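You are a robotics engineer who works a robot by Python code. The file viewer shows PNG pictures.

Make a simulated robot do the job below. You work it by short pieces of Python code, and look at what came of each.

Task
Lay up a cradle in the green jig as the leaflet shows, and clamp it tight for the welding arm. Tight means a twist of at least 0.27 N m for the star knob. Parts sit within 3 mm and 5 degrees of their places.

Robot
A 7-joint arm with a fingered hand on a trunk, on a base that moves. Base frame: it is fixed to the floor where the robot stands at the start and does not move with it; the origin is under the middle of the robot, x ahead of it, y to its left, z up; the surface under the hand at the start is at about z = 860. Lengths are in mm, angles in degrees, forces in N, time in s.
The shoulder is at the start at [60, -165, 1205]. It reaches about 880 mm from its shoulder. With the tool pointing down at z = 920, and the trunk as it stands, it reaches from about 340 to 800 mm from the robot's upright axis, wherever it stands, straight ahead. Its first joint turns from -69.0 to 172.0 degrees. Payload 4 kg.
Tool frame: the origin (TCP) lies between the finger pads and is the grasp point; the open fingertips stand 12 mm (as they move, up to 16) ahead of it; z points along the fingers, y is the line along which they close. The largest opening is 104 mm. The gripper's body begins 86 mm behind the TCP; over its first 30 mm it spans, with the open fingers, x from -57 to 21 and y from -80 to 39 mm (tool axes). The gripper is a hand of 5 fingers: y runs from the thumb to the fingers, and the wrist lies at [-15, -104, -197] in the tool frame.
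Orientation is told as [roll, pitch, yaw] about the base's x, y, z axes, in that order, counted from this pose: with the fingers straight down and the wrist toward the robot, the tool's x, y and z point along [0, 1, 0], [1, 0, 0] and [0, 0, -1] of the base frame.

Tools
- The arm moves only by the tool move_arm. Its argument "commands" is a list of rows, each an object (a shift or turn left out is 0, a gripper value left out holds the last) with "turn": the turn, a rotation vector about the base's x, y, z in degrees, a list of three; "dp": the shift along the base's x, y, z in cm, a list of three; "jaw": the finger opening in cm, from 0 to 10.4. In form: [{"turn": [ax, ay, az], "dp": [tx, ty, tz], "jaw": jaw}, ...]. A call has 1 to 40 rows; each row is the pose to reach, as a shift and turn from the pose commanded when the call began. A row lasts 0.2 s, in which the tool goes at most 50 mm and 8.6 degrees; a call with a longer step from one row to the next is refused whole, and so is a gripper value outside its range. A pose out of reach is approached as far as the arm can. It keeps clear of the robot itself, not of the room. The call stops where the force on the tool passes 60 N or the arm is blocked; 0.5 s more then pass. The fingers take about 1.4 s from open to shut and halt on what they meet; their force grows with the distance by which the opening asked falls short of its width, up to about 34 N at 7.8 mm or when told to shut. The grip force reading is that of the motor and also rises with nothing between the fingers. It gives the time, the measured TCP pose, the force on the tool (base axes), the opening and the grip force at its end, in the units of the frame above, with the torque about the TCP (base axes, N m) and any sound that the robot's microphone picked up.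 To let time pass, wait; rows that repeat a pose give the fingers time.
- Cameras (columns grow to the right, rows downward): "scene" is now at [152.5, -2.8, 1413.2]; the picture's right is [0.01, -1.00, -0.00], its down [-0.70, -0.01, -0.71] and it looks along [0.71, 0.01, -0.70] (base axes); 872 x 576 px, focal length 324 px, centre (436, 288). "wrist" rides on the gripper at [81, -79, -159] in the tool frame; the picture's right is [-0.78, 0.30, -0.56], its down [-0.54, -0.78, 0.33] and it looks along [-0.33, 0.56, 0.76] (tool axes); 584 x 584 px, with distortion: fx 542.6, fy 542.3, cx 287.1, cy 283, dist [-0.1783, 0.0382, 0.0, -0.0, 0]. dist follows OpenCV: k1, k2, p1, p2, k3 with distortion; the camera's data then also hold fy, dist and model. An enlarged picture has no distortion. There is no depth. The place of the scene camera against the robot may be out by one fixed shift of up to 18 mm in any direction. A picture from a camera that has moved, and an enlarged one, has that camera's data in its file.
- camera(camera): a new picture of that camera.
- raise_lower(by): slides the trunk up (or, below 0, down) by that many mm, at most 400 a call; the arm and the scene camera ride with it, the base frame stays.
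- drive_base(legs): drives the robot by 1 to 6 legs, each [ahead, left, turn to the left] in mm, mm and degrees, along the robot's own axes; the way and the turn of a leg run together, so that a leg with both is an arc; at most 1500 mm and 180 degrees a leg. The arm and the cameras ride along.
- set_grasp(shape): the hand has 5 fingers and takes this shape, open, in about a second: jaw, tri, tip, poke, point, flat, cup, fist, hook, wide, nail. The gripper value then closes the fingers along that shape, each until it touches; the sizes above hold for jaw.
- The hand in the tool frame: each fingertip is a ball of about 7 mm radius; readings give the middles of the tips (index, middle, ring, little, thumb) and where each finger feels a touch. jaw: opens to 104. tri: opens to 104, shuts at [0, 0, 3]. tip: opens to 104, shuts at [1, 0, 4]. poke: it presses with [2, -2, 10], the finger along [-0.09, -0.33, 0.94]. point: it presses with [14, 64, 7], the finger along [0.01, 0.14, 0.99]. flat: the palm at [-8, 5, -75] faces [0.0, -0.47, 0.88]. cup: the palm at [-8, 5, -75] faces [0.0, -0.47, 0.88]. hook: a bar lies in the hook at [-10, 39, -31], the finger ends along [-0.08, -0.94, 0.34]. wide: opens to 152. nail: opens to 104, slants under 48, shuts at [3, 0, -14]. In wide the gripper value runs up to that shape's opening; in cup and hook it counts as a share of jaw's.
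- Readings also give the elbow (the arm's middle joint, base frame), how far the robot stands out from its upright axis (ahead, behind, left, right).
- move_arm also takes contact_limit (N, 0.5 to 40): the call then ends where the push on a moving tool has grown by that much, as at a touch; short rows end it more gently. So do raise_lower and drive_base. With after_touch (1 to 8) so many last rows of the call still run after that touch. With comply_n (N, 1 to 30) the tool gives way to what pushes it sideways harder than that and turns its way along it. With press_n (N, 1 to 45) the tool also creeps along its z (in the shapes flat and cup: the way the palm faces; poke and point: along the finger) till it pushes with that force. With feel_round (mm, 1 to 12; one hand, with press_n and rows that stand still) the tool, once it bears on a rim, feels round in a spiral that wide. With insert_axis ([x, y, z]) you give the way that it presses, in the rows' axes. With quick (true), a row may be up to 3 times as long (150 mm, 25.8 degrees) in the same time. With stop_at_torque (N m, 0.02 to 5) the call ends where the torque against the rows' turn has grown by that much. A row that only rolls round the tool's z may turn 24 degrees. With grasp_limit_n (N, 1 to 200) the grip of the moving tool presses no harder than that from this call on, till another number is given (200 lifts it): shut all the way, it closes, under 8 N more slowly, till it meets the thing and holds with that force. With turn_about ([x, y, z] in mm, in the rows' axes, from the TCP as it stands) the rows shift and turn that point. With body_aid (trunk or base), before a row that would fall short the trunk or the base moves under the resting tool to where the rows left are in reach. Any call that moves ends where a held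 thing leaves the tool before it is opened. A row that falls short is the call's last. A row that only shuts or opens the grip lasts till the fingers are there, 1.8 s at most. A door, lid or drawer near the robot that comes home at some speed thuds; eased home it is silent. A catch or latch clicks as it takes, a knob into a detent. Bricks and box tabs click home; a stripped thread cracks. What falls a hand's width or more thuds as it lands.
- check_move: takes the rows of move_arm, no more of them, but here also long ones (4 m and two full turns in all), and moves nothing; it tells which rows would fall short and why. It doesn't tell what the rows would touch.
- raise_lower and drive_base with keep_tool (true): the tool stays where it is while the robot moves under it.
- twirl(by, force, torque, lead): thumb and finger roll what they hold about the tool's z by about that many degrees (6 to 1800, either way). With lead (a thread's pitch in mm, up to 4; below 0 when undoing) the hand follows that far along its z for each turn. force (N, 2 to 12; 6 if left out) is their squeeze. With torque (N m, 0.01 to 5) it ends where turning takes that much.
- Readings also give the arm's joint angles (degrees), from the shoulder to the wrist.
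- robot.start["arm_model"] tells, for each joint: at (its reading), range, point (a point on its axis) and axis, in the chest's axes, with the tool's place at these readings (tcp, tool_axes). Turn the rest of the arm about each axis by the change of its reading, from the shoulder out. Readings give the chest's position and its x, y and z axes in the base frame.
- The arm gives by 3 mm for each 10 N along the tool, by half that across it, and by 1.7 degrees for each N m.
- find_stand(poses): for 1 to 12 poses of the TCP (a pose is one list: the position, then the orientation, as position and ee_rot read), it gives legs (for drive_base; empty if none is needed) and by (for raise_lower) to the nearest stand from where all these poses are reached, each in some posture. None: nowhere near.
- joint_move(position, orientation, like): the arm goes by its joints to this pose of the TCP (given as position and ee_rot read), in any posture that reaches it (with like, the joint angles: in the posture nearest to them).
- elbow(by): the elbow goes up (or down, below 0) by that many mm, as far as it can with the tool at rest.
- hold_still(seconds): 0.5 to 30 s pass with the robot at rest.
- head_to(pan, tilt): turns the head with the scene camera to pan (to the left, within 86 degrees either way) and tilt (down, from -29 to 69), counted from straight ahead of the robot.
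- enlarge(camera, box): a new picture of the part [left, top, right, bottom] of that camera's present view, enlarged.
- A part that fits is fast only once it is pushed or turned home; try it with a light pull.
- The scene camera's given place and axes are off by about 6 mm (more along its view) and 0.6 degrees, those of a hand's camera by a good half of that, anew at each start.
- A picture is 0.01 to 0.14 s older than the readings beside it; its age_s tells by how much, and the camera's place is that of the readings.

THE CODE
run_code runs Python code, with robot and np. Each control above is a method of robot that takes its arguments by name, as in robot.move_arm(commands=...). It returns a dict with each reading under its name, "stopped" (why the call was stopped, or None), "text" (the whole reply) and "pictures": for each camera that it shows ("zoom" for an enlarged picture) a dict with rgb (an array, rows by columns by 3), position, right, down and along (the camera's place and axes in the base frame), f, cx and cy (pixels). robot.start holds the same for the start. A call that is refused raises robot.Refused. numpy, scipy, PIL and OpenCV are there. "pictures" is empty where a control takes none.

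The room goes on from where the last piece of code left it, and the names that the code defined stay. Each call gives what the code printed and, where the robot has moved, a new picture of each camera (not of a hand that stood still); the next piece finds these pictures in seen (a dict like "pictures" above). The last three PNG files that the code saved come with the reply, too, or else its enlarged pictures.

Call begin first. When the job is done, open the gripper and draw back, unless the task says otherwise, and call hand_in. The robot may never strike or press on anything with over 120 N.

Request:
begin()

```text
The code runs in /workdir/runs/start0.
time_s: 0.0
position: [495.4, -162.7, 1163.2]
ee_rot: [0.1, 0.2, 0.0]
ft_force: [0.2, -0.9, -0.7]
ft_torque: [-0.03, 0.01, 0.0]
opening: 103.6
finger_force: 0.1
shape: jaw
fingertips: [[6.0, 58.2, 3.3], [-11.1, 58.9, 4.4], [-28.5, 59.3, -0.4], [-43.3, 57.3, -19.1], [0.2, -58.6, 2.8]]
joint angles: [71.3, 43.3, -34.1, 120.2, 60.4, -115.5, 50.5]
elbow: [308.1, -391.1, 1138.4]
trunk travel left (down, up): [-700.0, 210.0]
robot x, y, heading: [-2.2, 1.3, 0.3]
stands out: [572.0, 240.0, 240.0, 473.0]
chest position: [3.1, -2.6, 1205.2]
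chest axes: [[1.0, 0.0, -0.0025], [0.0, 1.0, 0.0027], [0.0025, -0.0027, 1.0]]
head pan, tilt: [0.6, 44.2]
at 0 s; pictures: scene, wrist
```

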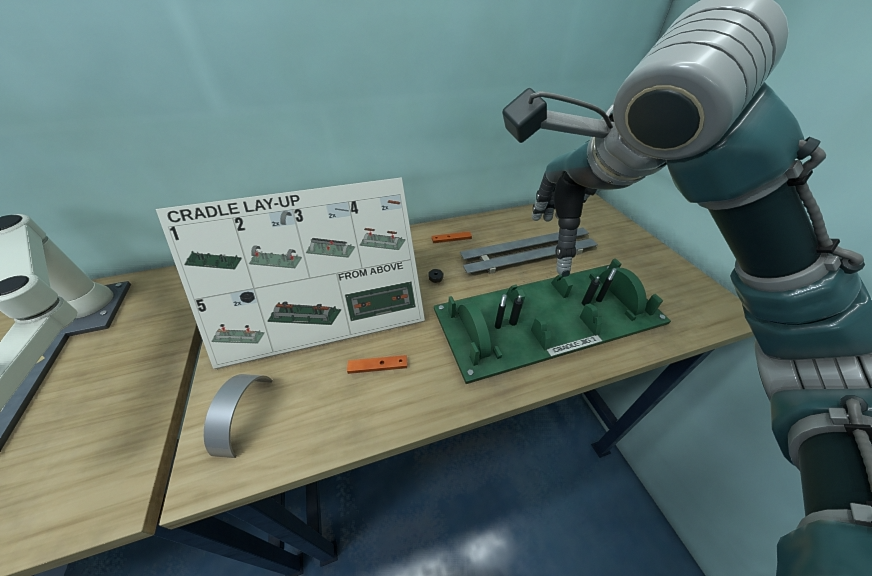

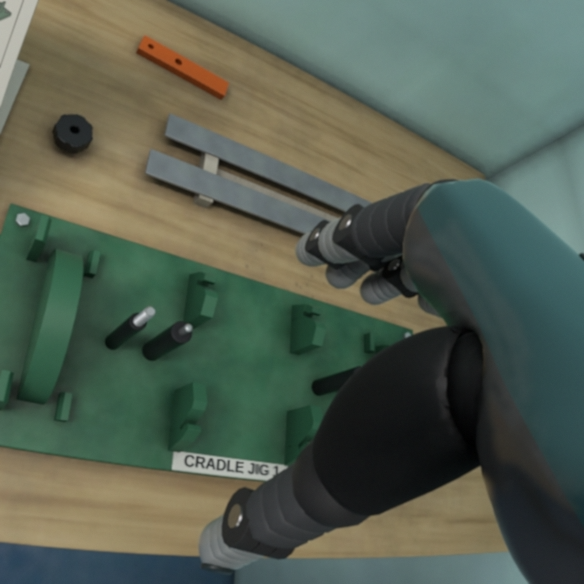

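```python
r=robot.enlarge(camera="scene", box=[150,170,440,375])
r2=robot.enlarge(camera="scene", box=[410,210,690,395])
print(r['text'])
print(robot.start.keys())
print(robot.start['arm_model'])
for k,v in robot.start['pictures'].items():
    print(k,{a:b for a,b in v.items() if a!='rgb'})
```

```text
2.81 times; it has an f, cx and cy of its own
dict_keys(['stopped', 'text', 'time_s', 'position', 'ee_rot', 'ft_force', 'ft_torque', 'opening', 'finger_force', 'shape', 'fingertips', 'joint angles', 'elbow', 'trunk travel left (down, up)', 'robot x, y, heading', 'stands out', 'chest position', 'chest axes', 'head pan, tilt', 'pictures', 'arm_model'])
{'at': [71.27, 43.35, -34.07, 120.16, 60.36, -115.55, 50.51], 'range': [[-66.0, 170.0], [-23.0, 147.0], [-147.0, 147.0], [2.0, 144.0], [-164.0, 164.0], [-115.0, 115.0], [-172.0, 172.0]], 'point': [[57.0, -91.8, 0.3], [57.0, -161.8, 0.5], [127.4, -231.8, -23.0], [304.0, -387.2, -64.5], [342.4, -323.4, 8.6], [385.3, -171.3, 158.2], [418.5, -171.5, 114.4]], 'axis': [[0.0, -1.0, 0.0027], [-0.3187, -0.0025, -0.9478], [0.6893, -0.6871, -0.2299], [-0.3604, -0.6004, 0.7138], [0.1971, 0.699, 0.6875], [0.6143, -0.6346, 0.4691], [0.6044, -0.0039, -0.7967]], 'slides': [False, False, False, False, False, False, False], 'tcp': [490.4, -157.2, -38.8], 'tool_axes': [[0.001, 1.0, -0.0041], [1.0, -0.001, 0.0032], [0.0032, -0.0041, -1.0]]}
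scene {'position': array([ 152.5,   -2.8, 1413.2]), 'right': array([ 0.0101, -0.9999, -0.0027]), 'down': array([-0.6995, -0.0052, -0.7146]), 'along': array([ 0.7146,  0.0091, -0.6995]), 'f': 323.7, 'cx': 436.0, 'cy': 288.0, 'age_s': 0.045}
wrist {'position': array([ 419. ,  -82.5, 1322.2]), 'right': array([ 0.2963, -0.7767,  0.5558]), 'down': array([-0.7777, -0.534 , -0.3317]), 'along': array([ 0.5545, -0.334 , -0.7623]), 'f': 542.6, 'cx': 287.1, 'cy': 283.0, 'fy': 542.3, 'dist': array([-0.1783,  0.0382,  0.    , -0.    ,  0.    ]), 'model': 'radial', 'age_s': 0.023}
at 0 s; pictures: 002_zoom.png, 003_zoom.png
```

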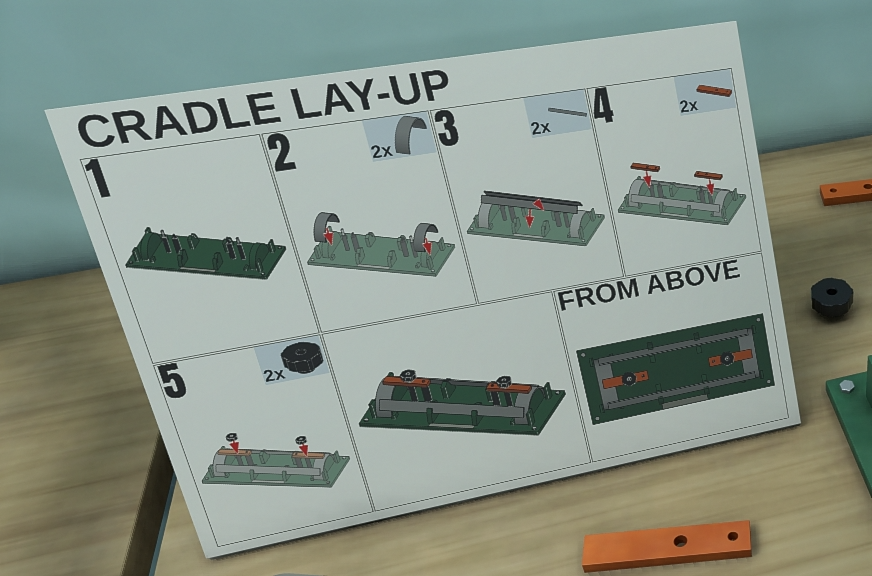

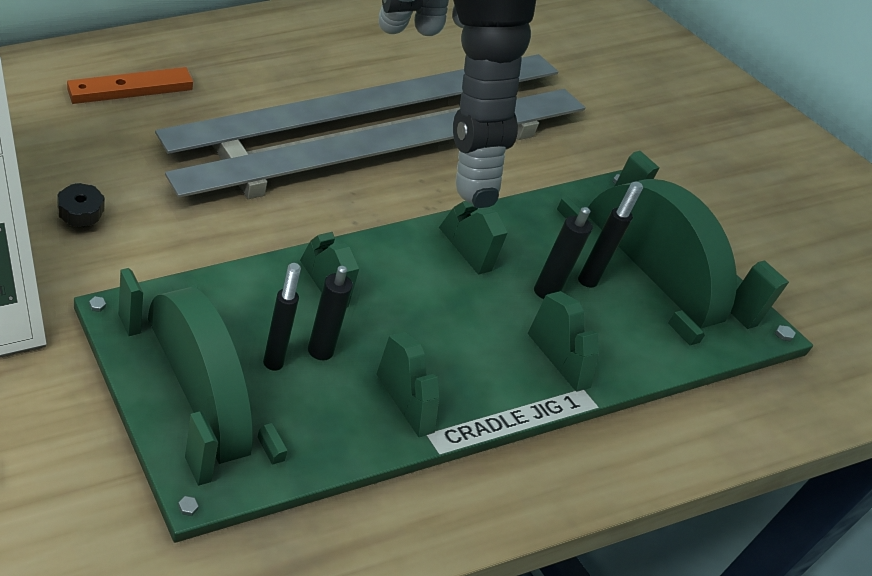

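```python
from PIL import Image
def z(box,cam="scene"):
    r=robot.enlarge(camera=cam, box=box)
    return r['pictures']['zoom']
a=z([240,205,330,275]); b=z([300,200,410,265]); c=z([340,275,420,325])
```

```text
at 0 s; pictures: 004_zoom.png, 005_zoom.png, 006_zoom.png
```

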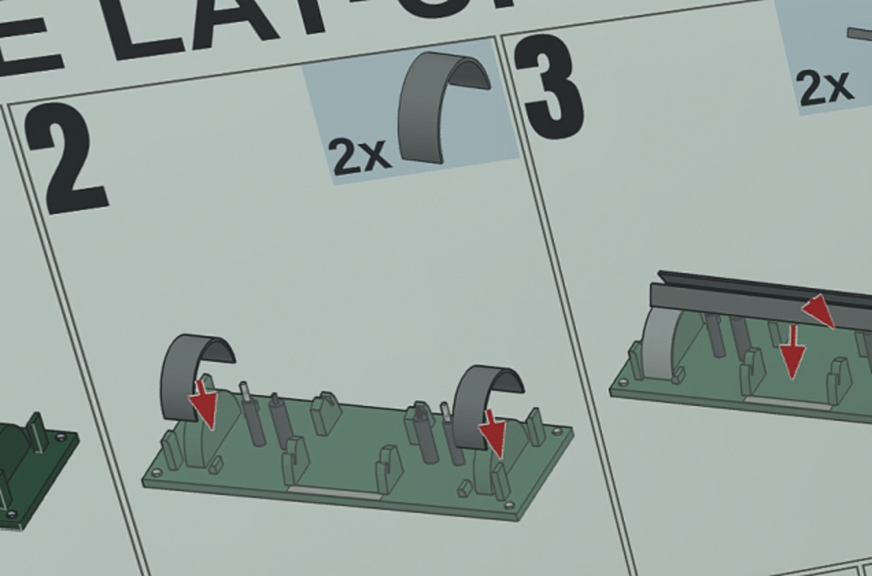

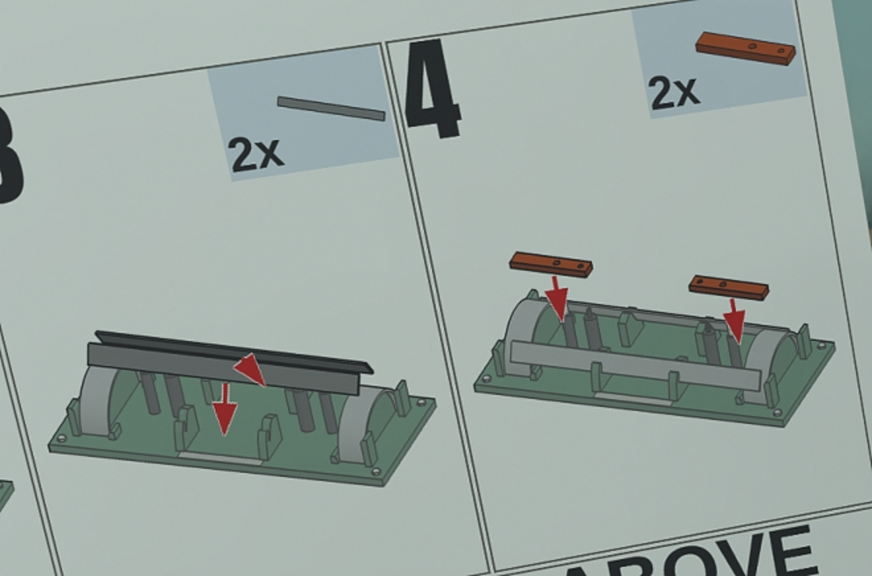

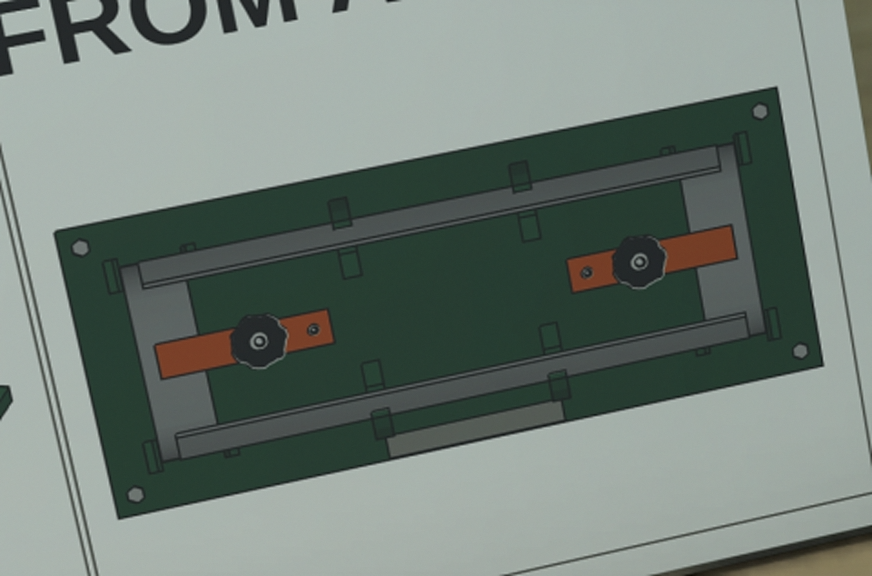

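```python
a=z([260,288,350,340]); b=z([200,290,280,355]); c=z([300,225,360,265])
```

```text
at 0 s; pictures: 007_zoom.png, 008_zoom.png, 009_zoom.png
```

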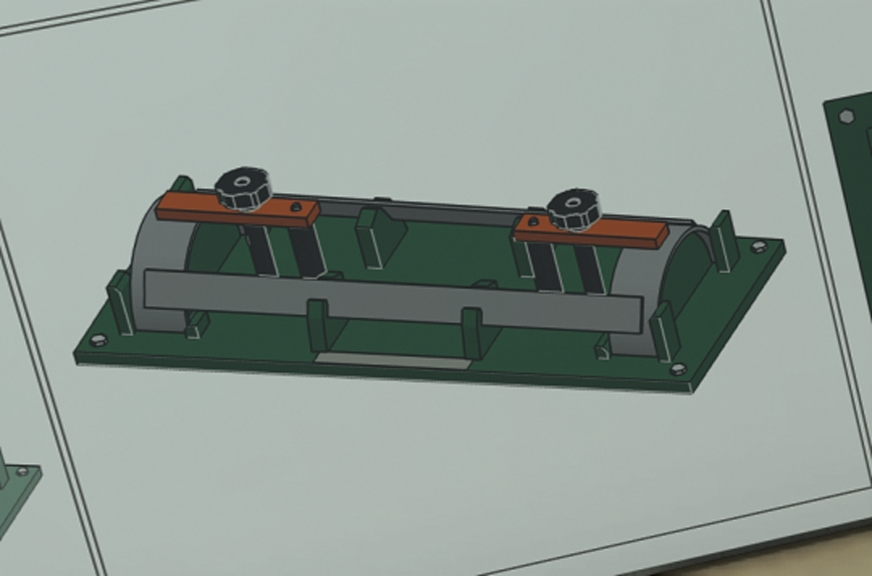

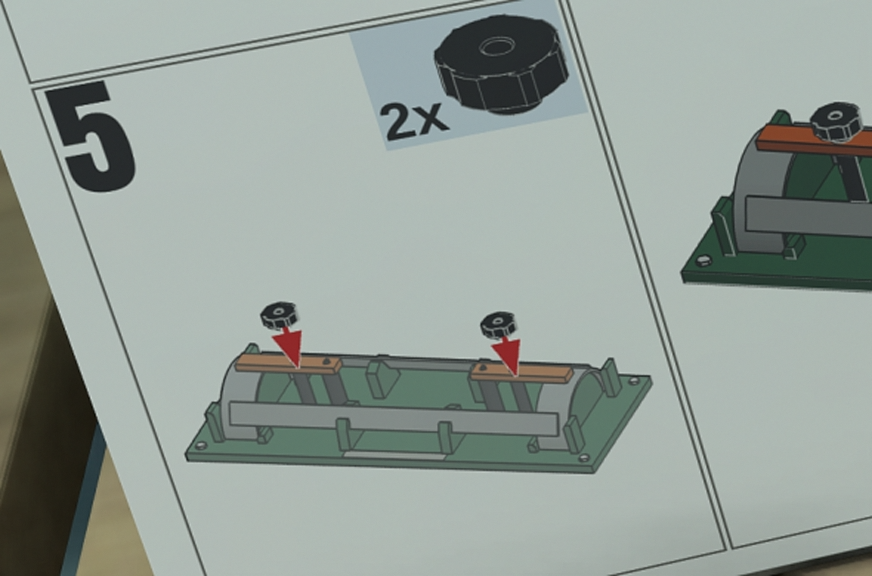

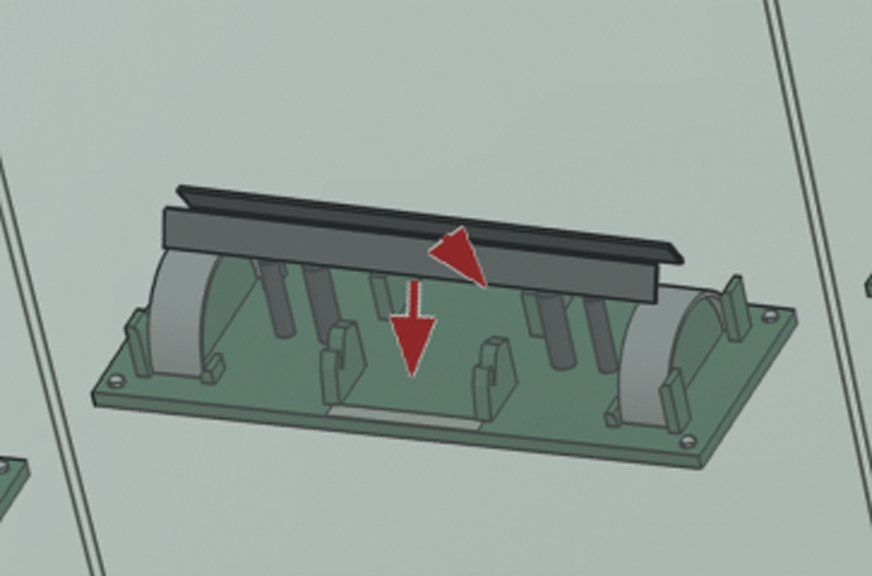

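```python
import cv2, pickle
from scipy.spatial.transform import Rotation as Rot
np.set_printoptions(precision=2,suppress=True,linewidth=160)
def ray(p,u,v):
    if 'dist' in p and p['dist'] is not None:
        K=np.array([[p['f'],0,p['cx']],[0,p.get('fy',p['f']),p['cy']],[0,0,1.]])
        q=cv2.undistortPointsIter(np.array([[[u,v]]],float),K,np.array(p['dist'],float),None,None,(3,50,1e-9))[0,0]
        x,y=q
    else:
        x=(u-p['cx'])/p['f']; y=(v-p['cy'])/p['f']
    d=np.array(p['right'])*x+np.array(p['down'])*y+np.array(p['along'])
    return np.array(p['position'],float),d/np.linalg.norm(d)
def onz(p,u,v,zz):
    o,d=ray(p,u,v); t=(zz-o[2])/d[2]; return o+t*d
def proj(p,P):
    P=np.atleast_2d(np.array(P,float))-np.array(p['position'])
    x=P@np.array(p['right']); y=P@np.array(p['down']); w=P@np.array(p['along'])
    x=x/w;y=y/w
    if 'dist' in p and p['dist'] is not None:
        r2=x*x+y*y; k=1+p['dist'][0]*r2+p['dist'][1]*r2*r2
        x=x*k;y=y*k
    return np.c_[x*p['f']+p['cx'],y*p.get('fy',p['f'])+p['cy']]
def tri(obs):
    A=np.zeros((3,3));b=np.zeros(3);R=[]
    for p,u,v in obs:
        o,d=ray(p,u,v); M=np.eye(3)-np.outer(d,d); A+=M;b+=M@o;R.append((M,o))
    X=np.linalg.solve(A,b)
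    return X,[round(float(np.linalg.norm(M@(X-o))),2) for M,o in R]
def save(p,name):
    Image.fromarray(p['rgb'] if isinstance(p,dict) else p).save(name)
S0=robot.start['pictures']['scene']; W0=robot.start['pictures']['wrist']
for n,(u,v) in dict(jigFL=(466,383),jigFR=(671,321),jigBL=(434,306),knob=(435,277),barN=(378,365),barF=(451,237),arch=(222,456),arch2=(270,381),stripL=(465,268),stripR=(597,244),tFL=(163,525),tFR=(750,333)).items():
    print(n,onz(S0,u,v,860))
r=robot.head_to(pan=-30,tilt=44); save(robot.camera(camera='scene')['pictures']['scene'],'a.png')
r=robot.head_to(pan=30,tilt=44); save(robot.camera(camera='scene')['pictures']['scene'],'b.png')
r=robot.head_to(pan=0,tilt=44)
```

```text
jigFL [462.86 -54.56 860.  ]
jigFR [ 617.33 -515.3   860.  ]
jigBL [658.12   8.42 860.  ]
knob [757.42   7.33 860.  ]
barN [500.33 116.26 860.  ]
barF [930.21 -37.12 860.  ]
arch [331.04 342.73 860.  ]
arch2 [463.84 315.85 860.  ]
stripL [792.73 -70.44 860.  ]
stripR [ 899.04 -449.53  860.  ]
tFL [240.41 381.85 860.  ]
tFR [ 585.39 -666.51  860.  ]
at 4 s; pictures: scene, wrist, a.png, b.png
```

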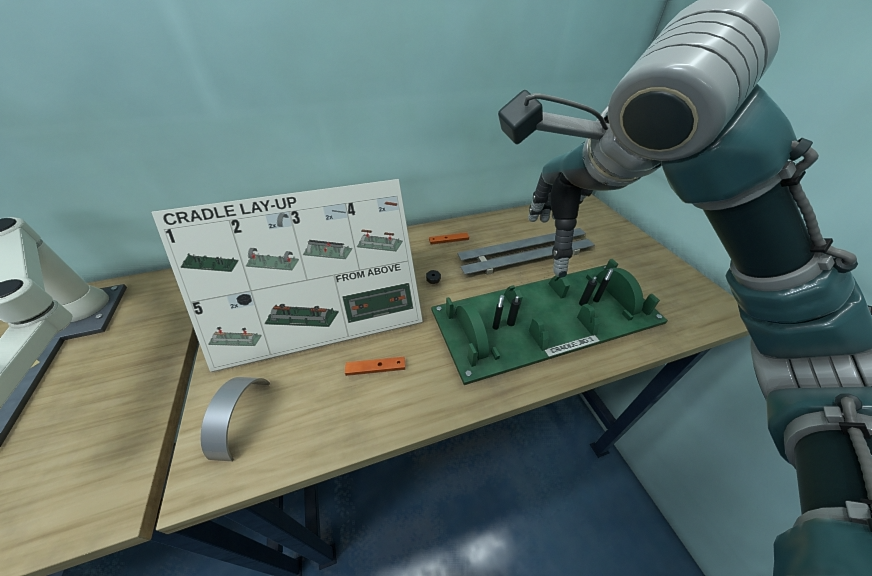

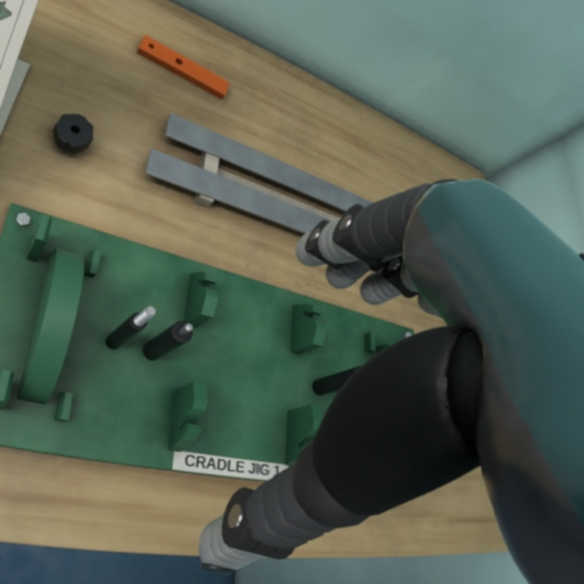

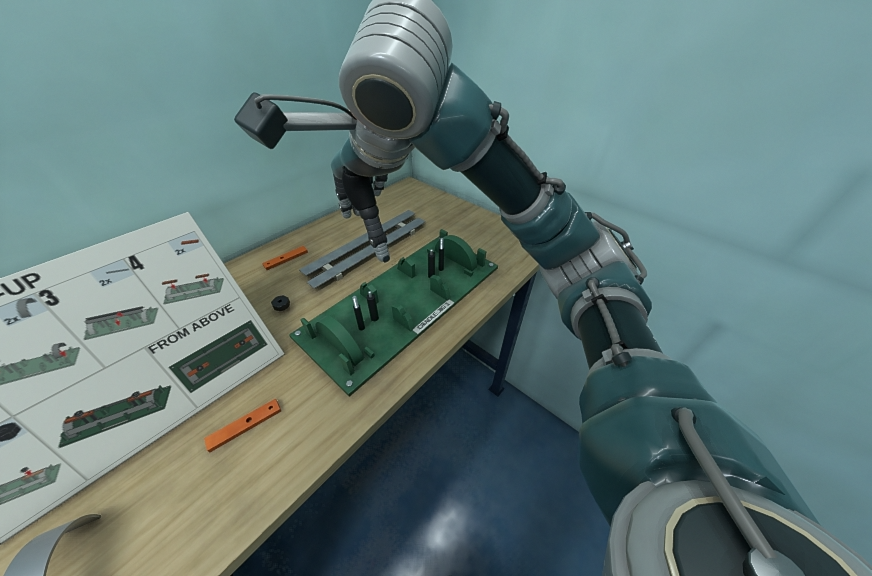

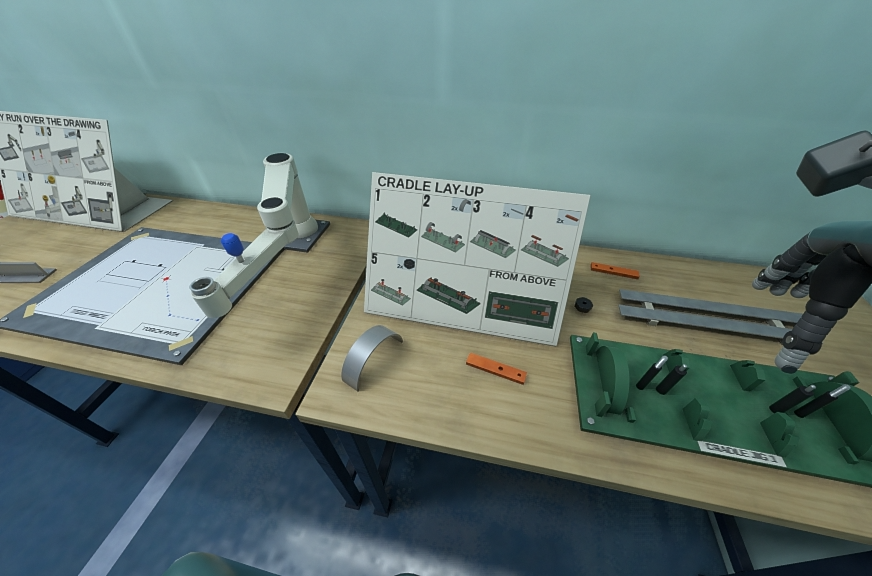

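```python
r=robot.raise_lower(by=200); print(r['text'])
r=robot.head_to(pan=15,tilt=48)
S1=robot.camera(camera='scene')['pictures']['scene']
```

```text
time_s: 7.5
position: [496.6, -164.0, 1362.3]
ee_rot: [0.1, 0.3, 0.0]
ft_force: [0.1, -0.8, 0.9]
ft_torque: [-0.01, 0.0, 0.0]
opening: 103.6
finger_force: 0.0
shape: jaw
fingertips: [[6.0, 58.2, 3.3], [-11.1, 58.9, 4.4], [-28.5, 59.3, -0.4], [-43.3, 57.3, -19.1], [0.2, -58.6, 2.8]]
joint angles: [71.5, 43.4, -34.2, 120.0, 60.6, -115.6, 50.6]
elbow: [306.9, -390.3, 1338.9]
trunk travel left (down, up): [-900.0, 10.0]
robot x, y, heading: [-2.2, 1.3, 0.3]
stands out: [573.0, 240.0, 240.0, 473.0]
chest position: [2.2, -2.8, 1402.8]
chest axes: [[1.0, 0.0, -0.0025], [0.0, 1.0, 0.0028], [0.0025, -0.0028, 1.0]]
head pan, tilt: [0.1, 44.1]
at 9 s; pictures: scene, wrist
```

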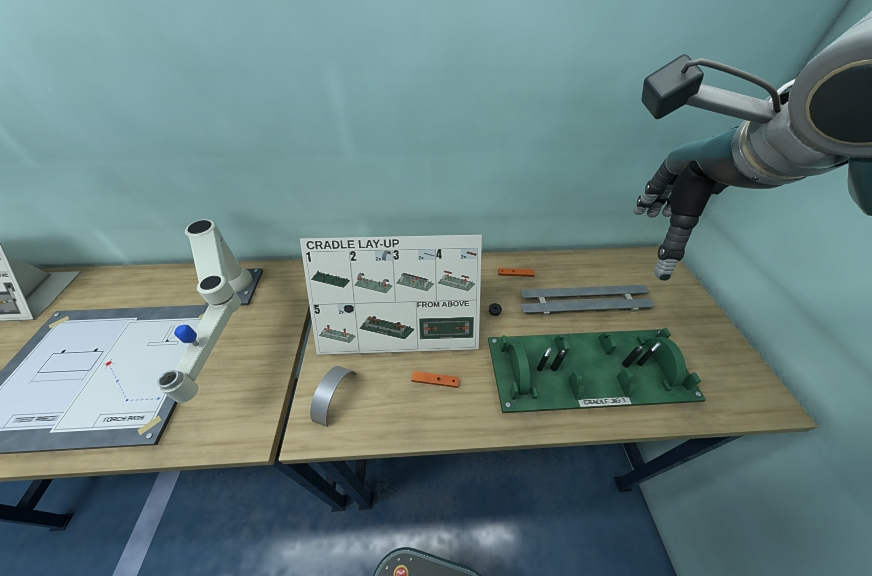

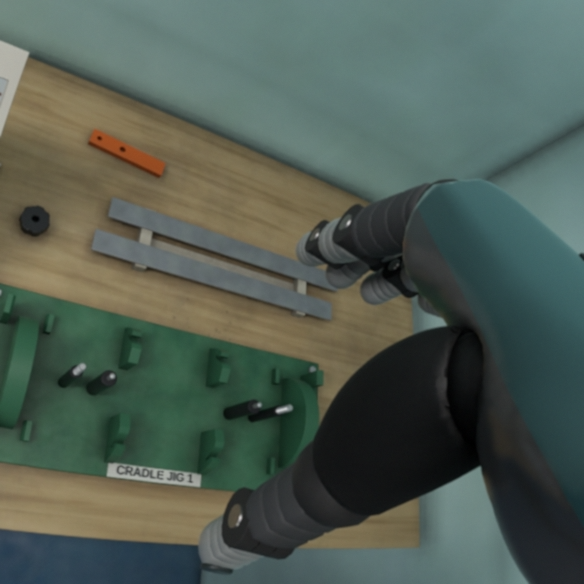

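```python
R0=np.array([[0,1,0],[1,0,0],[0,0,-1.]]).T
def Rof(rpy): return Rot.from_euler('xyz',rpy,degrees=True).as_matrix()@R0
def rpyof(R): return Rot.from_matrix(R@R0.T).as_euler('xyz',degrees=True)
TH=18.3
U=np.array([np.cos(np.radians(TH)),np.sin(np.radians(TH)),0]);V=np.array([-U[1],U[0],0]);Z=np.array([0,0,1.])
def T(P): P=np.array(P,float); return np.array([P@U,P@V,P[2]])
def B(u,v,z): return U*u+V*v+Z*z
for n,(u,v) in dict(lfL=(317,353),lfR=(478,348),tFL=(278,461),tFR=(816,427),tBR=(662,246),tBL=(303,259),jFL=(502,413),jFR=(705,401),jBL=(488,340),knob=(495,311),barN=(436,381),barF=(516,273),a1=(319,424),a2=(352,374)).items():
    P=onz(S1,u,v,860);print(n,P,T(P))
print(tri([(S0,156,209),(S1,301,239)]),tri([(S0,402,178),(S1,481,235)]))
print(T(tri([(S0,156,209),(S1,301,239)])[0]),T(tri([(S0,402,178),(S1,481,235)])[0]))
r=robot.hold_still(seconds=0.5)
print(r.keys())
for yaw in (40,60,90,110):
  for P in ([600,100,1300],[700,0,1250]):
    R=Rof([0,0,yaw]); Rc=Rof(r['ee_rot'])
    rv=Rot.from_matrix(R@Rc.T).as_rotvec(degrees=True)
    c=robot.check_move(commands=[dict(turn=list(rv),dp=list((np.array(P)-r['position'])/10))])
    print(yaw,P,c['text'])
```

```text
lfL [488.29 438.02 860.  ] [601.13 262.55 860.  ]
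lfR [611.94  32.94 860.  ] [ 591.33 -160.87  860.  ]
tFL [235.17 389.15 860.  ] [345.47 295.63 860.  ]
tFR [ 605.62 -728.24  860.  ] [ 346.33 -881.57  860.  ]
tBR [1181.48 -514.26  860.  ] [ 960.25 -859.23  860.  ]
tBL [801.13 662.63 860.  ] [968.68 377.57 860.  ]
jFL [456.46 -50.44 860.  ] [ 417.54 -191.21  860.  ]
jFR [ 607.61 -506.79  860.  ] [ 417.75 -671.94  860.  ]
jBL [643.46  11.25 860.  ] [ 614.45 -191.37  860.  ]
knob [746.86   7.04 860.  ] [ 711.29 -227.82  860.  ]
barN [493.1  116.18 860.  ] [504.64 -44.52 860.  ]
barF [918.27 -36.31 860.  ] [ 860.43 -322.8   860.  ]
a1 [325.58 343.42 860.  ] [416.95 223.82 860.  ]
a2 [456.98 323.75 860.  ] [535.52 163.89 860.  ]
(array([ 618.13,  463.89, 1134.85]), [1.24, 1.24]) (array([ 742.36,   71.82, 1129.72]), [2.75, 2.75])
[ 732.52  246.34 1134.85] [ 727.37 -164.91 1129.72]
dict_keys(['stopped', 'text', 'time_s', 'position', 'ee_rot', 'ft_force', 'mean force', 'ft_torque', 'opening', 'finger_force', 'shape', 'fingertips', 'joint angles', 'elbow', 'trunk travel left (down, up)', 'robot x, y, heading', 'stands out', 'chest position', 'chest axes', 'head pan, tilt', 'pictures'])
40 [600, 100, 1300] every row is in reach
fingertips at the last pose, as now bent (base frame): [[640.0, 143.0, 1298.0], [652.0, 130.0, 1297.0], [663.0, 117.0, 1301.0], [671.0, 104.0, 1320.0], [554.0, 63.0, 1298.0]]
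40 [700, 0, 1250] every row is in reach
fingertips at the last pose, as now bent (base frame): [[740.0, 43.0, 1248.0], [752.0, 30.0, 1247.0], [763.0, 17.0, 1251.0], [771.0, 4.0, 1270.0], [654.0, -37.0, 1248.0]]
60 [600, 100, 1300] every row is in reach
fingertips at the last pose, as now bent (base frame): [[624.0, 154.0, 1298.0], [639.0, 146.0, 1297.0], [653.0, 138.0, 1301.0], [665.0, 129.0, 1320.0], [570.0, 50.0, 1298.0]]
60 [700, 0, 1250] every row is in reach
fingertips at the last pose, as now bent (base frame): [[724.0, 54.0, 1248.0], [739.0, 46.0, 1247.0], [753.0, 38.0, 1251.0], [765.0, 29.0, 1270.0], [670.0, -50.0, 1248.0]]
90 [600, 100, 1300] every row is in reach
fingertips at the last pose, as now bent (base frame): [[594.0, 159.0, 1298.0], [611.0, 160.0, 1297.0], [628.0, 160.0, 1301.0], [643.0, 158.0, 1320.0], [600.0, 42.0, 1298.0]]
90 [700, 0, 1250] every row is in reach
fingertips at the last pose, as now bent (base frame): [[694.0, 59.0, 1248.0], [711.0, 60.0, 1247.0], [728.0, 60.0, 1251.0], [743.0, 58.0, 1270.0], [700.0, -58.0, 1248.0]]
110 [600, 100, 1300] every row is in reach
fingertips at the last pose, as now bent (base frame): [[574.0, 153.0, 1298.0], [590.0, 160.0, 1297.0], [606.0, 166.0, 1301.0], [621.0, 169.0, 1320.0], [620.0, 45.0, 1298.0]]
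110 [700, 0, 1250] would fall short: row 1 (row 1: the arm is stretched; short by 24.0 mm and 8.0 degrees; no clear posture reaches the last pose from here; it does with the base 100.0 mm ahead and 0.0 to the left; it does with the tool turned by [10.0, -28.0, 0.0] degrees about the base axes; with body_aid the robot looks for a place from which the rows are in reach)
fingertips at the last pose, as now bent (base frame): [[674.0, 53.0, 1248.0], [690.0, 60.0, 1247.0], [706.0, 66.0, 1251.0], [721.0, 69.0, 1270.0], [720.0, -55.0, 1248.0]]
at 9 s; pictures: scene, wrist
```

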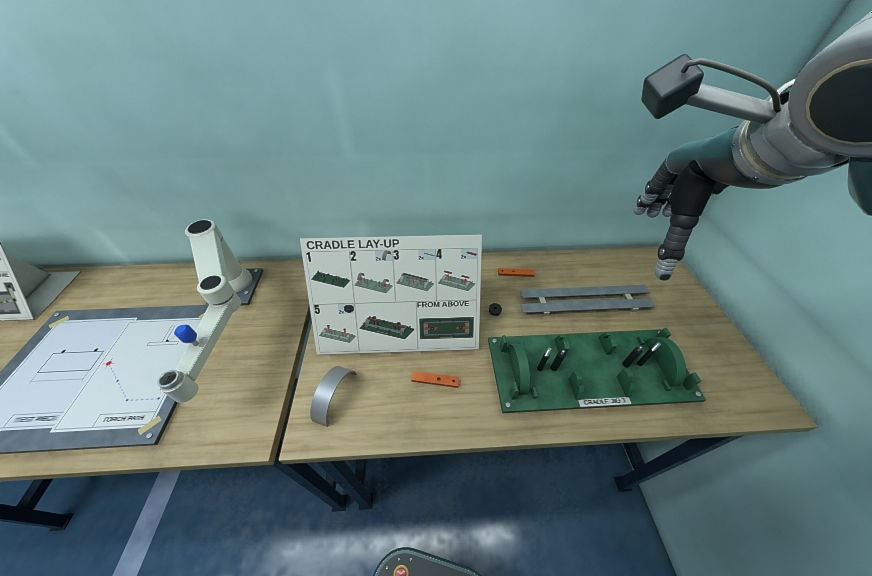

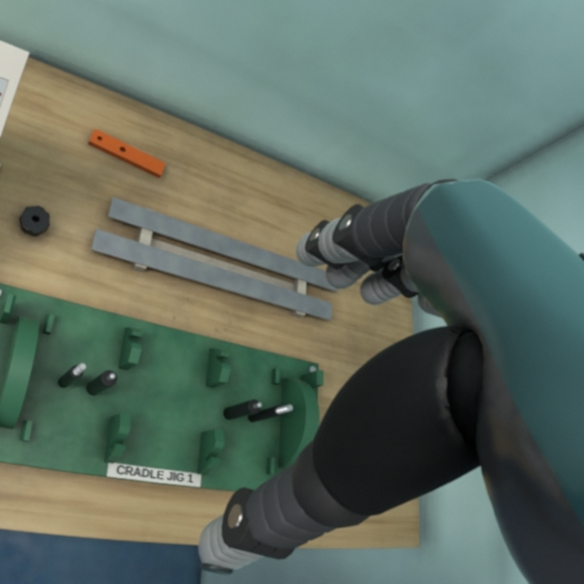

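```python
last=r
def upd(r):
    global last
    last=r; return r
def brief(r,extra=''):
    s=f"t={r['time_s']} T={T(r['position'])} rot={np.array(r['ee_rot'])} F={np.array(r['ft_force'])} M={np.array(r['ft_torque'])} open={r['opening']} ff={r['finger_force']} stop={r['stopped']}"
    for k in r:
        if k not in ('stopped','text','time_s','position','ee_rot','ft_force','ft_torque','opening','finger_force','shape','fingertips','joint angles','elbow','trunk travel left (down, up)','robot x, y, heading','stands out','chest position','chest axes','head pan, tilt','pictures'):
            s+=f" | {k}: {r[k]}"
    print(s,'q=',r['joint angles'],extra)
def rows_to(dp,rv,mm=40,deg=7,jaw=None,minn=1):
    dp=np.array(dp,float);rv=np.array(rv,float)
    n=max(minn,int(np.ceil(np.linalg.norm(dp)/mm)),int(np.ceil(np.linalg.norm(rv)/deg)))
    rows=[]
    for i in range(1,n+1):
        d=dict(dp=[float(x) for x in dp*i/n/10],turn=[float(x) for x in rv*i/n])
        if jaw is not None: d['jaw']=jaw/10
        rows.append(d)
    return rows
def delta(P,R):
    dp=np.array(P,float)-np.array(last['position']) if P is not None else np.zeros(3)
    rv=Rot.from_matrix(R@Rof(last['ee_rot']).T).as_rotvec(degrees=True) if R is not None else np.zeros(3)
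    return dp,rv
def chk(P,R,n=6):
    dp,rv=delta(P,R)
    rows=[dict(dp=[float(x) for x in dp*i/n/10],turn=[float(x) for x in rv*i/n]) for i in range(1,n+1)]
    return robot.check_move(commands=rows)['text'].split('\nfingertips')[0]
def rel(dp=(0,0,0),rv=(0,0,0),mm=40,deg=7,jaw=None,minn=1,hold=0,quiet=False,**kw):
    rows=rows_to(dp,rv,mm,deg,jaw,minn); rows+= [rows[-1]]*hold
    assert len(rows)<=40,len(rows)
    r=upd(robot.move_arm(commands=rows,**kw))
    if not quiet: brief(r)
    return r
def go(P=None,R=None,check=True,**kw):
    if check:
        c=chk(P,R)
        if not c.startswith('every row'): print('NOT MOVED:',c); raise RuntimeError('reach')
    dp,rv=delta(P,R)
    return rel(dp,rv,**kw)
def RT(yaw=0,pitch=0,roll=0):
    # orientation in the table frame
    return Rot.from_euler('z',TH,degrees=True).as_matrix()@Rof([roll,pitch,yaw])
def pic(cam='wrist'): return robot.camera(camera=cam)['pictures'][cam]
r=upd(robot.drive_base(legs=[[0,0,18]])); brief(r); print(r['robot x, y, heading'])
for yaw in (50,70,90):
  for P in ([720,-200,1290],[760,-150,1290],[780,-250,1250]):
    print(yaw,P,chk(B(*P),RT(yaw)))
```

```text
t=10.7 T=[ 493.27 -168.08 1364.3 ] rot=[ 0.1  0.1 17.8] F=[-0.2  0.  -0.9] M=[-0.01  0.    0.01] open=103.6 ff=0.2 stop=None q= [71.6, 43.4, -34.1, 120.1, 60.7, -115.7, 50.6] 
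[2.1, 0.4, 18.2]
50 [720, -200, 1290] every row is in reach
50 [760, -150, 1290] every row is in reach
50 [780, -250, 1250] would fall short: row 6 (row 6: the arm is stretched; short by 23.0 mm and 4.0 degrees; no clear posture reaches the last pose from here; it does with the base 100.0 mm ahead and 0.0 to the left; it does with the tool turned by [12.0, -28.0, 0.0] degrees about the base axes; with body_aid the robot looks for a place from which the rows are in reach)
70 [720, -200, 1290] every row is in reach
70 [760, -150, 1290] would fall short: row 6 (row 6: the arm is stretched; short by 22.0 mm and 6.0 degrees; no clear posture reaches the last pose from here; it does with the base 100.0 mm ahead and 0.0 to the left; it does with the tool turned by [21.0, -22.0, 0.0] degrees about the base axes; with body_aid the robot looks for a place from which the rows are in reach)
70 [780, -250, 1250] would fall short: row 6 (row 6: the arm is stretched; short by 49.0 mm and 11.0 degrees; no clear posture reaches the last pose from here; it does with the base 200.0 mm ahead and 0.0 to the left; with body_aid the robot looks for a place from which the rows are in reach)
90 [720, -200, 1290] would fall short: row 6 (row 6: the arm is stretched; short by 22.0 mm and 8.0 degrees; no clear posture reaches the last pose from here; it does with the base 100.0 mm ahead and 0.0 to the left; it does with the tool turned by [9.0, -28.0, 0.0] degrees about the base axes; with body_aid the robot looks for a place from which the rows are in reach)
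90 [760, -150, 1290] would fall short: row 6 (row 6: the arm is stretched; short by 44.0 mm and 15.0 degrees; no clear posture reaches the last pose from here; it does with the base 200.0 mm ahead and 0.0 to the left; with body_aid the robot looks for a place from which the rows are in reach)
90 [780, -250, 1250] would fall short: row 5, 6 (row 5: the arm is stretched; short by 18.0 mm and 5.0 degrees; no clear posture reaches the last pose from here; it does with the base 200.0 mm ahead and 0.0 to the left; with body_aid the robot looks for a place from which the rows are in reach)
at 11 s; pictures: scene, wrist
```

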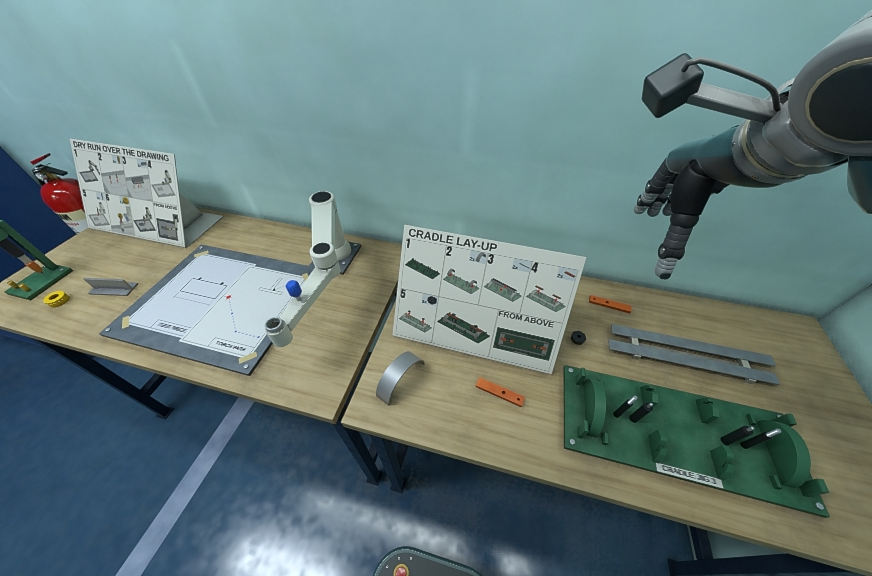

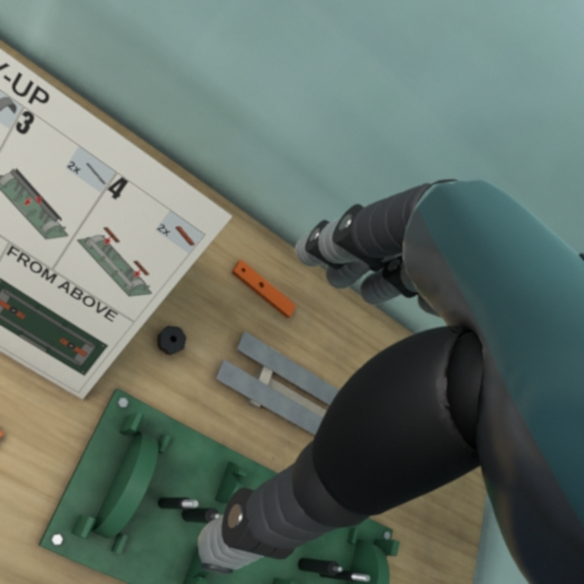

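```python
robot.head_to(pan=-5,tilt=50)
r=go(B(760,-150,1290),RT(50))
print(r['elbow'],r['stands out'])
```

```text
t=14.1 T=[ 763.06 -146.61 1288.6 ] rot=[ 0.4  0.1 68.5] F=[-0.1  0.5  0.4] M=[0.01 0.05 0.04] open=103.4 ff=0.0 stop=None | joints allow a turn about the tool's z of: [110.0, 0.0] q= [89.4, 14.3, -44.5, 24.2, 73.9, -80.5, -45.6] 
[445.2, -103.6, 1408.5] [844.0, 240.0, 240.0, 308.0]
at 14 s; pictures: scene, wrist
```

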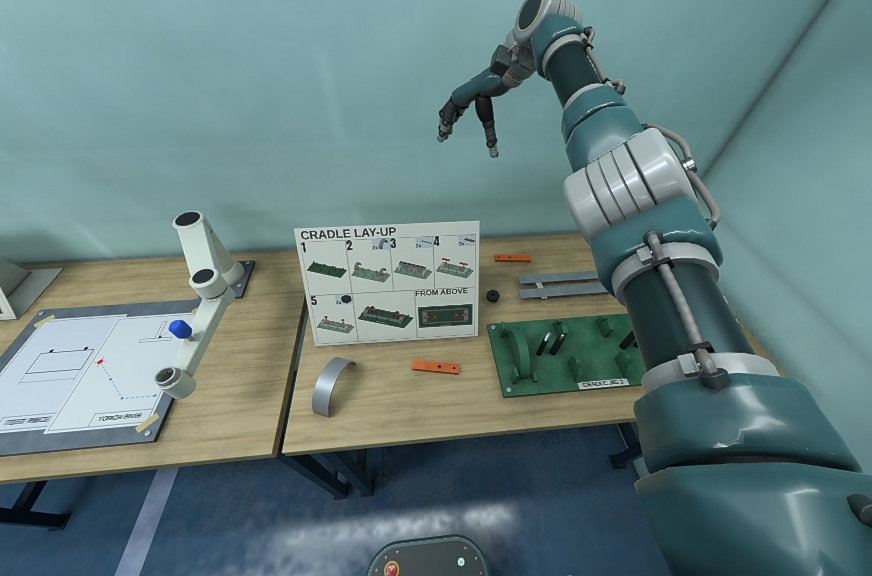

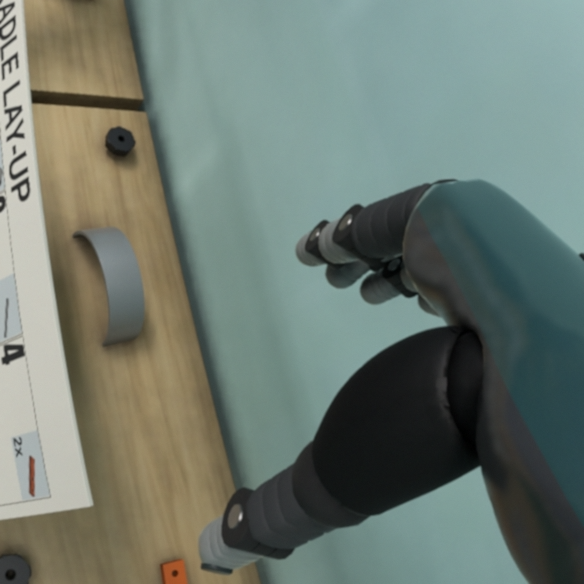

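```python
W2=seen['wrist']; S2=seen['scene']
for n,(u,v,zz) in dict(knob=(119,139,882),a1=(74,234,860),a2=(104,344,860),a3=(140,338,880),edge1=(146,110,860),edge2=(250,540,860),gap=(32,102,860),gap2=(144,109,860),lf=(92,507,1132)).items():
    print(n,T(onz(W2,u,v,zz)))
print(T(W2['position']))
a=z([0,90,280,370],'wrist')
print({k:v for k,v in a.items() if k!='rgb'},a['rgb'].shape)
```

```text
knob [906.74 218.81 882.  ]
a1 [835.44  99.52 860.  ]
a2 [845.19 -35.34 860.  ]
a3 [880.73 -38.86 880.  ]
edge1 [965.37 283.92 860.  ]
edge2 [ 960.15 -293.67  860.  ]
gap [808.92 283.59 860.  ]
gap2 [962.63 285.35 860.  ]
lf [ 728.18 -180.8  1132.  ]
[ 652.43 -155.63 1448.1 ]
{'position': array([ 668.3,   57.1, 1448.1]), 'right': array([ 0.83, -0.01,  0.55]), 'down': array([ 0.21, -0.92, -0.34]), 'along': array([ 0.51,  0.4 , -0.76]), 'f': 1043.7, 'cx': 597.7, 'cy': 404.1, 'age_s': 0.019} (584, 584, 3)
at 14 s; pictures: 045_zoom.png
```

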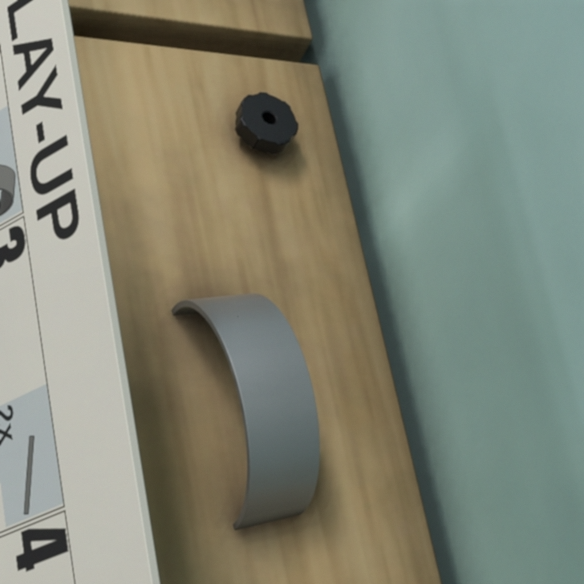

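```python
robot.head_to(pan=0,tilt=69); S3=pic('scene'); save(S3,'a.png')
robot.head_to(pan=25,tilt=40); S4=pic('scene'); save(S4,'b.png')
for P,R in (([740,-260,1260],RT(60,20,0)),([700,-280,1260],RT(70,25,0)),([680,-260,1260],RT(80,25,0)),([680,-200,1260],RT(80,25,0)),([650,-200,1260],RT(90,25,0)),([700,-150,1260],RT(50,25,0))):
    print(P,chk(B(*P),R)[:100])
```

```text
[740, -260, 1260] would fall short: row 2, 3, 4, 5, 6 (row 2: the arm is stretched; short by 16.0 mm and 3.0 degrees; 
[700, -280, 1260] would fall short: row 4, 5, 6 (row 4: the arm is stretched; short by 16.0 mm and 3.0 degrees; no cle
[680, -260, 1260] every row is in reach
[680, -200, 1260] every row is in reach
[650, -200, 1260] every row is in reach
[700, -150, 1260] every row is in reach
at 17 s; pictures: scene, wrist, a.png, b.png
```

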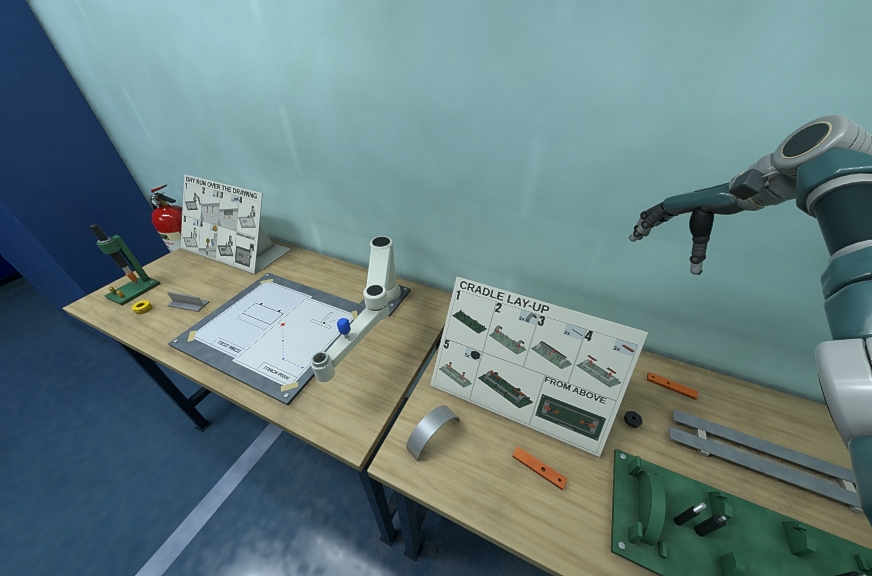

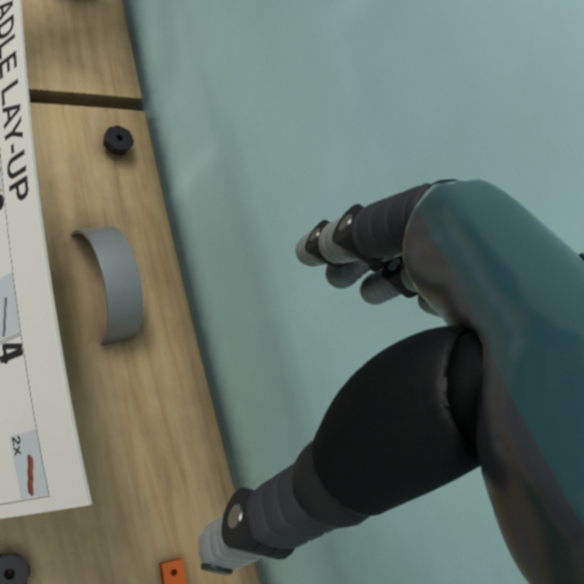

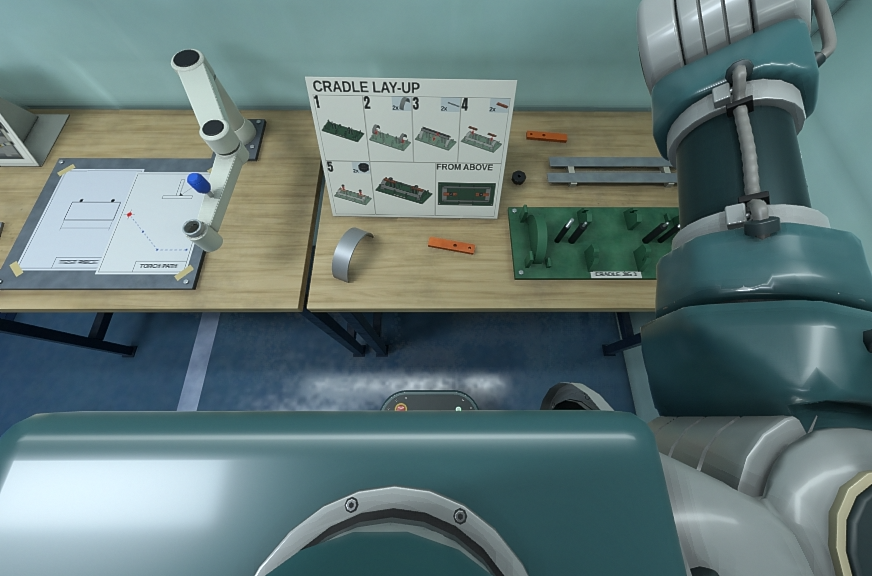

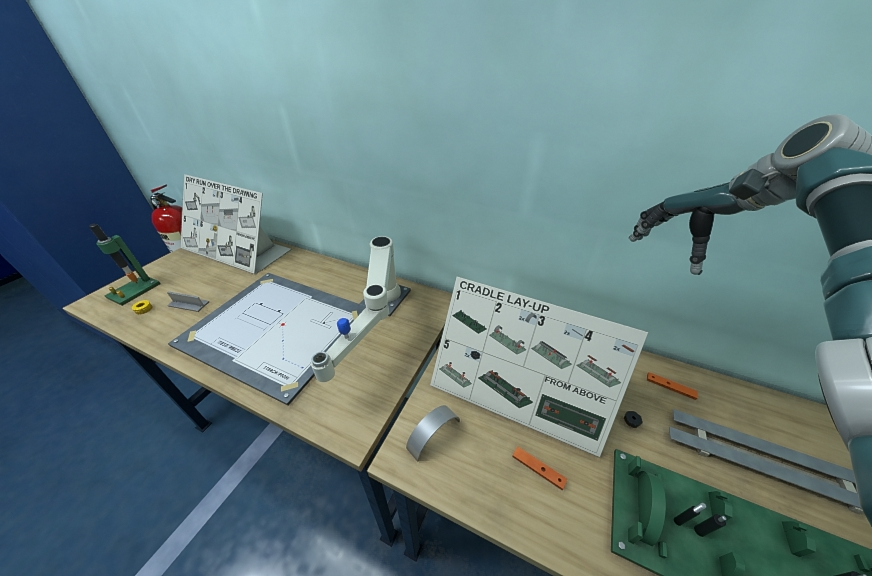

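```python
AM=robot.start['arm_model']
q0=np.array(AM['at']);PT=np.array(AM['point']);AX=np.array(AM['axis']);AX/=np.linalg.norm(AX,axis=1)[:,None]
RNG=np.array(AM['range']);TCP0=np.array(AM['tcp']);TA0=np.array(AM['tool_axes']).T
u_,s_,vt_=np.linalg.svd(TA0);TA0=u_@vt_
def rod(a,t):
    K=np.array([[0,-a[2],a[1]],[a[2],0,-a[0]],[-a[1],a[0],0]]);return np.eye(3)+np.sin(t)*K+(1-np.cos(t))*K@K
def fkc(q):
    R=np.eye(3);t=np.zeros(3);pts=[];axs=[]
    for i in range(7):
        pts.append(R@PT[i]+t);axs.append(R@AX[i])
        Ri=rod(AX[i],np.radians(q[i]-q0[i]));ti=PT[i]-Ri@PT[i]
        t=R@ti+t;R=R@Ri
    return R@TCP0+t,R@TA0,np.array(pts),np.array(axs)
def chest(r): return np.array(r['chest position']),np.array(r['chest axes']).T
def fk(q,ch):
    p,R,pts,axs=fkc(q);c,C=ch
    return C@p+c,C@R,pts@C.T+c,axs@C.T
p,R,pts,axs=fk(last['joint angles'],chest(last))
print(p,last['position'],rpyof(R),last['ee_rot'],pts[3],last['elbow'])
p,R,pts,axs=fkc(np.zeros(7));print(p);print(R);print(pts);print(axs)
print(R.T@(pts[5]-p),R.T@(pts[6]-p),R.T@axs[6])
for n,(u,v) in dict(leg1=(360,353),leg2=(381,353),legR=(605,352)).items(): print(n,T(onz(S3,u,v,0)))
for zz in (200,300,400): print(T(onz(S3,430,390,zz)),T(onz(S3,570,383,zz)))
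a=z([370,370,640,430]) if False else None
```

```text
[ 767.09  102.38 1290.95] [770.5, 100.4, 1288.6] [ 0.18  0.04 68.53] [0.4, 0.1, 68.5] [ 448.23  -99.27 1411.39] [445.2, -103.6, 1408.5]
[  23.95 -149.08 -880.13]
[[ 0.   0.8 -0.6]
 [ 1.  -0.  -0. ]
 [-0.  -0.6 -0.8]]
[[  57.    -91.8     0.3 ]
 [  57.01 -161.8     0.49]
 [  57.26 -161.94 -101.53]
 [  77.83 -162.61 -339.51]
 [  58.1  -162.92 -441.98]
 [  58.66 -163.52 -659.59]
 [  58.8  -163.64 -714.55]]
[[ 0. -1.  0.]
 [-1.  0. -0.]
 [ 0. -0. -1.]
 [-0. -1.  0.]
 [ 0. -0. -1.]
 [-0. -1.  0.]
 [ 0. -0. -1.]]
[ -15.02 -104.47 -197.26] [ -15.    -71.39 -153.37] [-0.   0.6  0.8]
leg1 [389.02 365.22   0.  ]
leg2 [388.43 263.67   0.  ]
legR [ 386.94 -818.77    0.  ]
[204.05  22.74 200.  ] [ 228.15 -548.36  200.  ]
[197.97  20.8  300.  ] [ 220.31 -508.71  300.  ]
[191.89  18.86 400.  ] [ 212.48 -469.05  400.  ]
at 17 s; pictures: none, as the robot has not moved
```

```python
r=go(B(560,-250,1300),RT(60))
for y in (130,150,165):
    print(y,chk(B(480,-300,1280),RT(y))[:200])
```

```text
t=19.0 T=[ 556.43 -252.27 1300.5 ] rot=[-0.7  0.  78.2] F=[ 0.8 -0.2  0.5] M=[ 0.03  0.01 -0.03] open=103.4 ff=0.0 stop=None | joints allow a turn about the tool's z of: [210.0, -120.0] q= [63.1, 52.0, -30.9, 90.0, 90.9, -94.0, -30.2] 
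130 every row is in reach
150 every row is in reach
165 every row is in reach
at 19 s; pictures: scene, wrist
```

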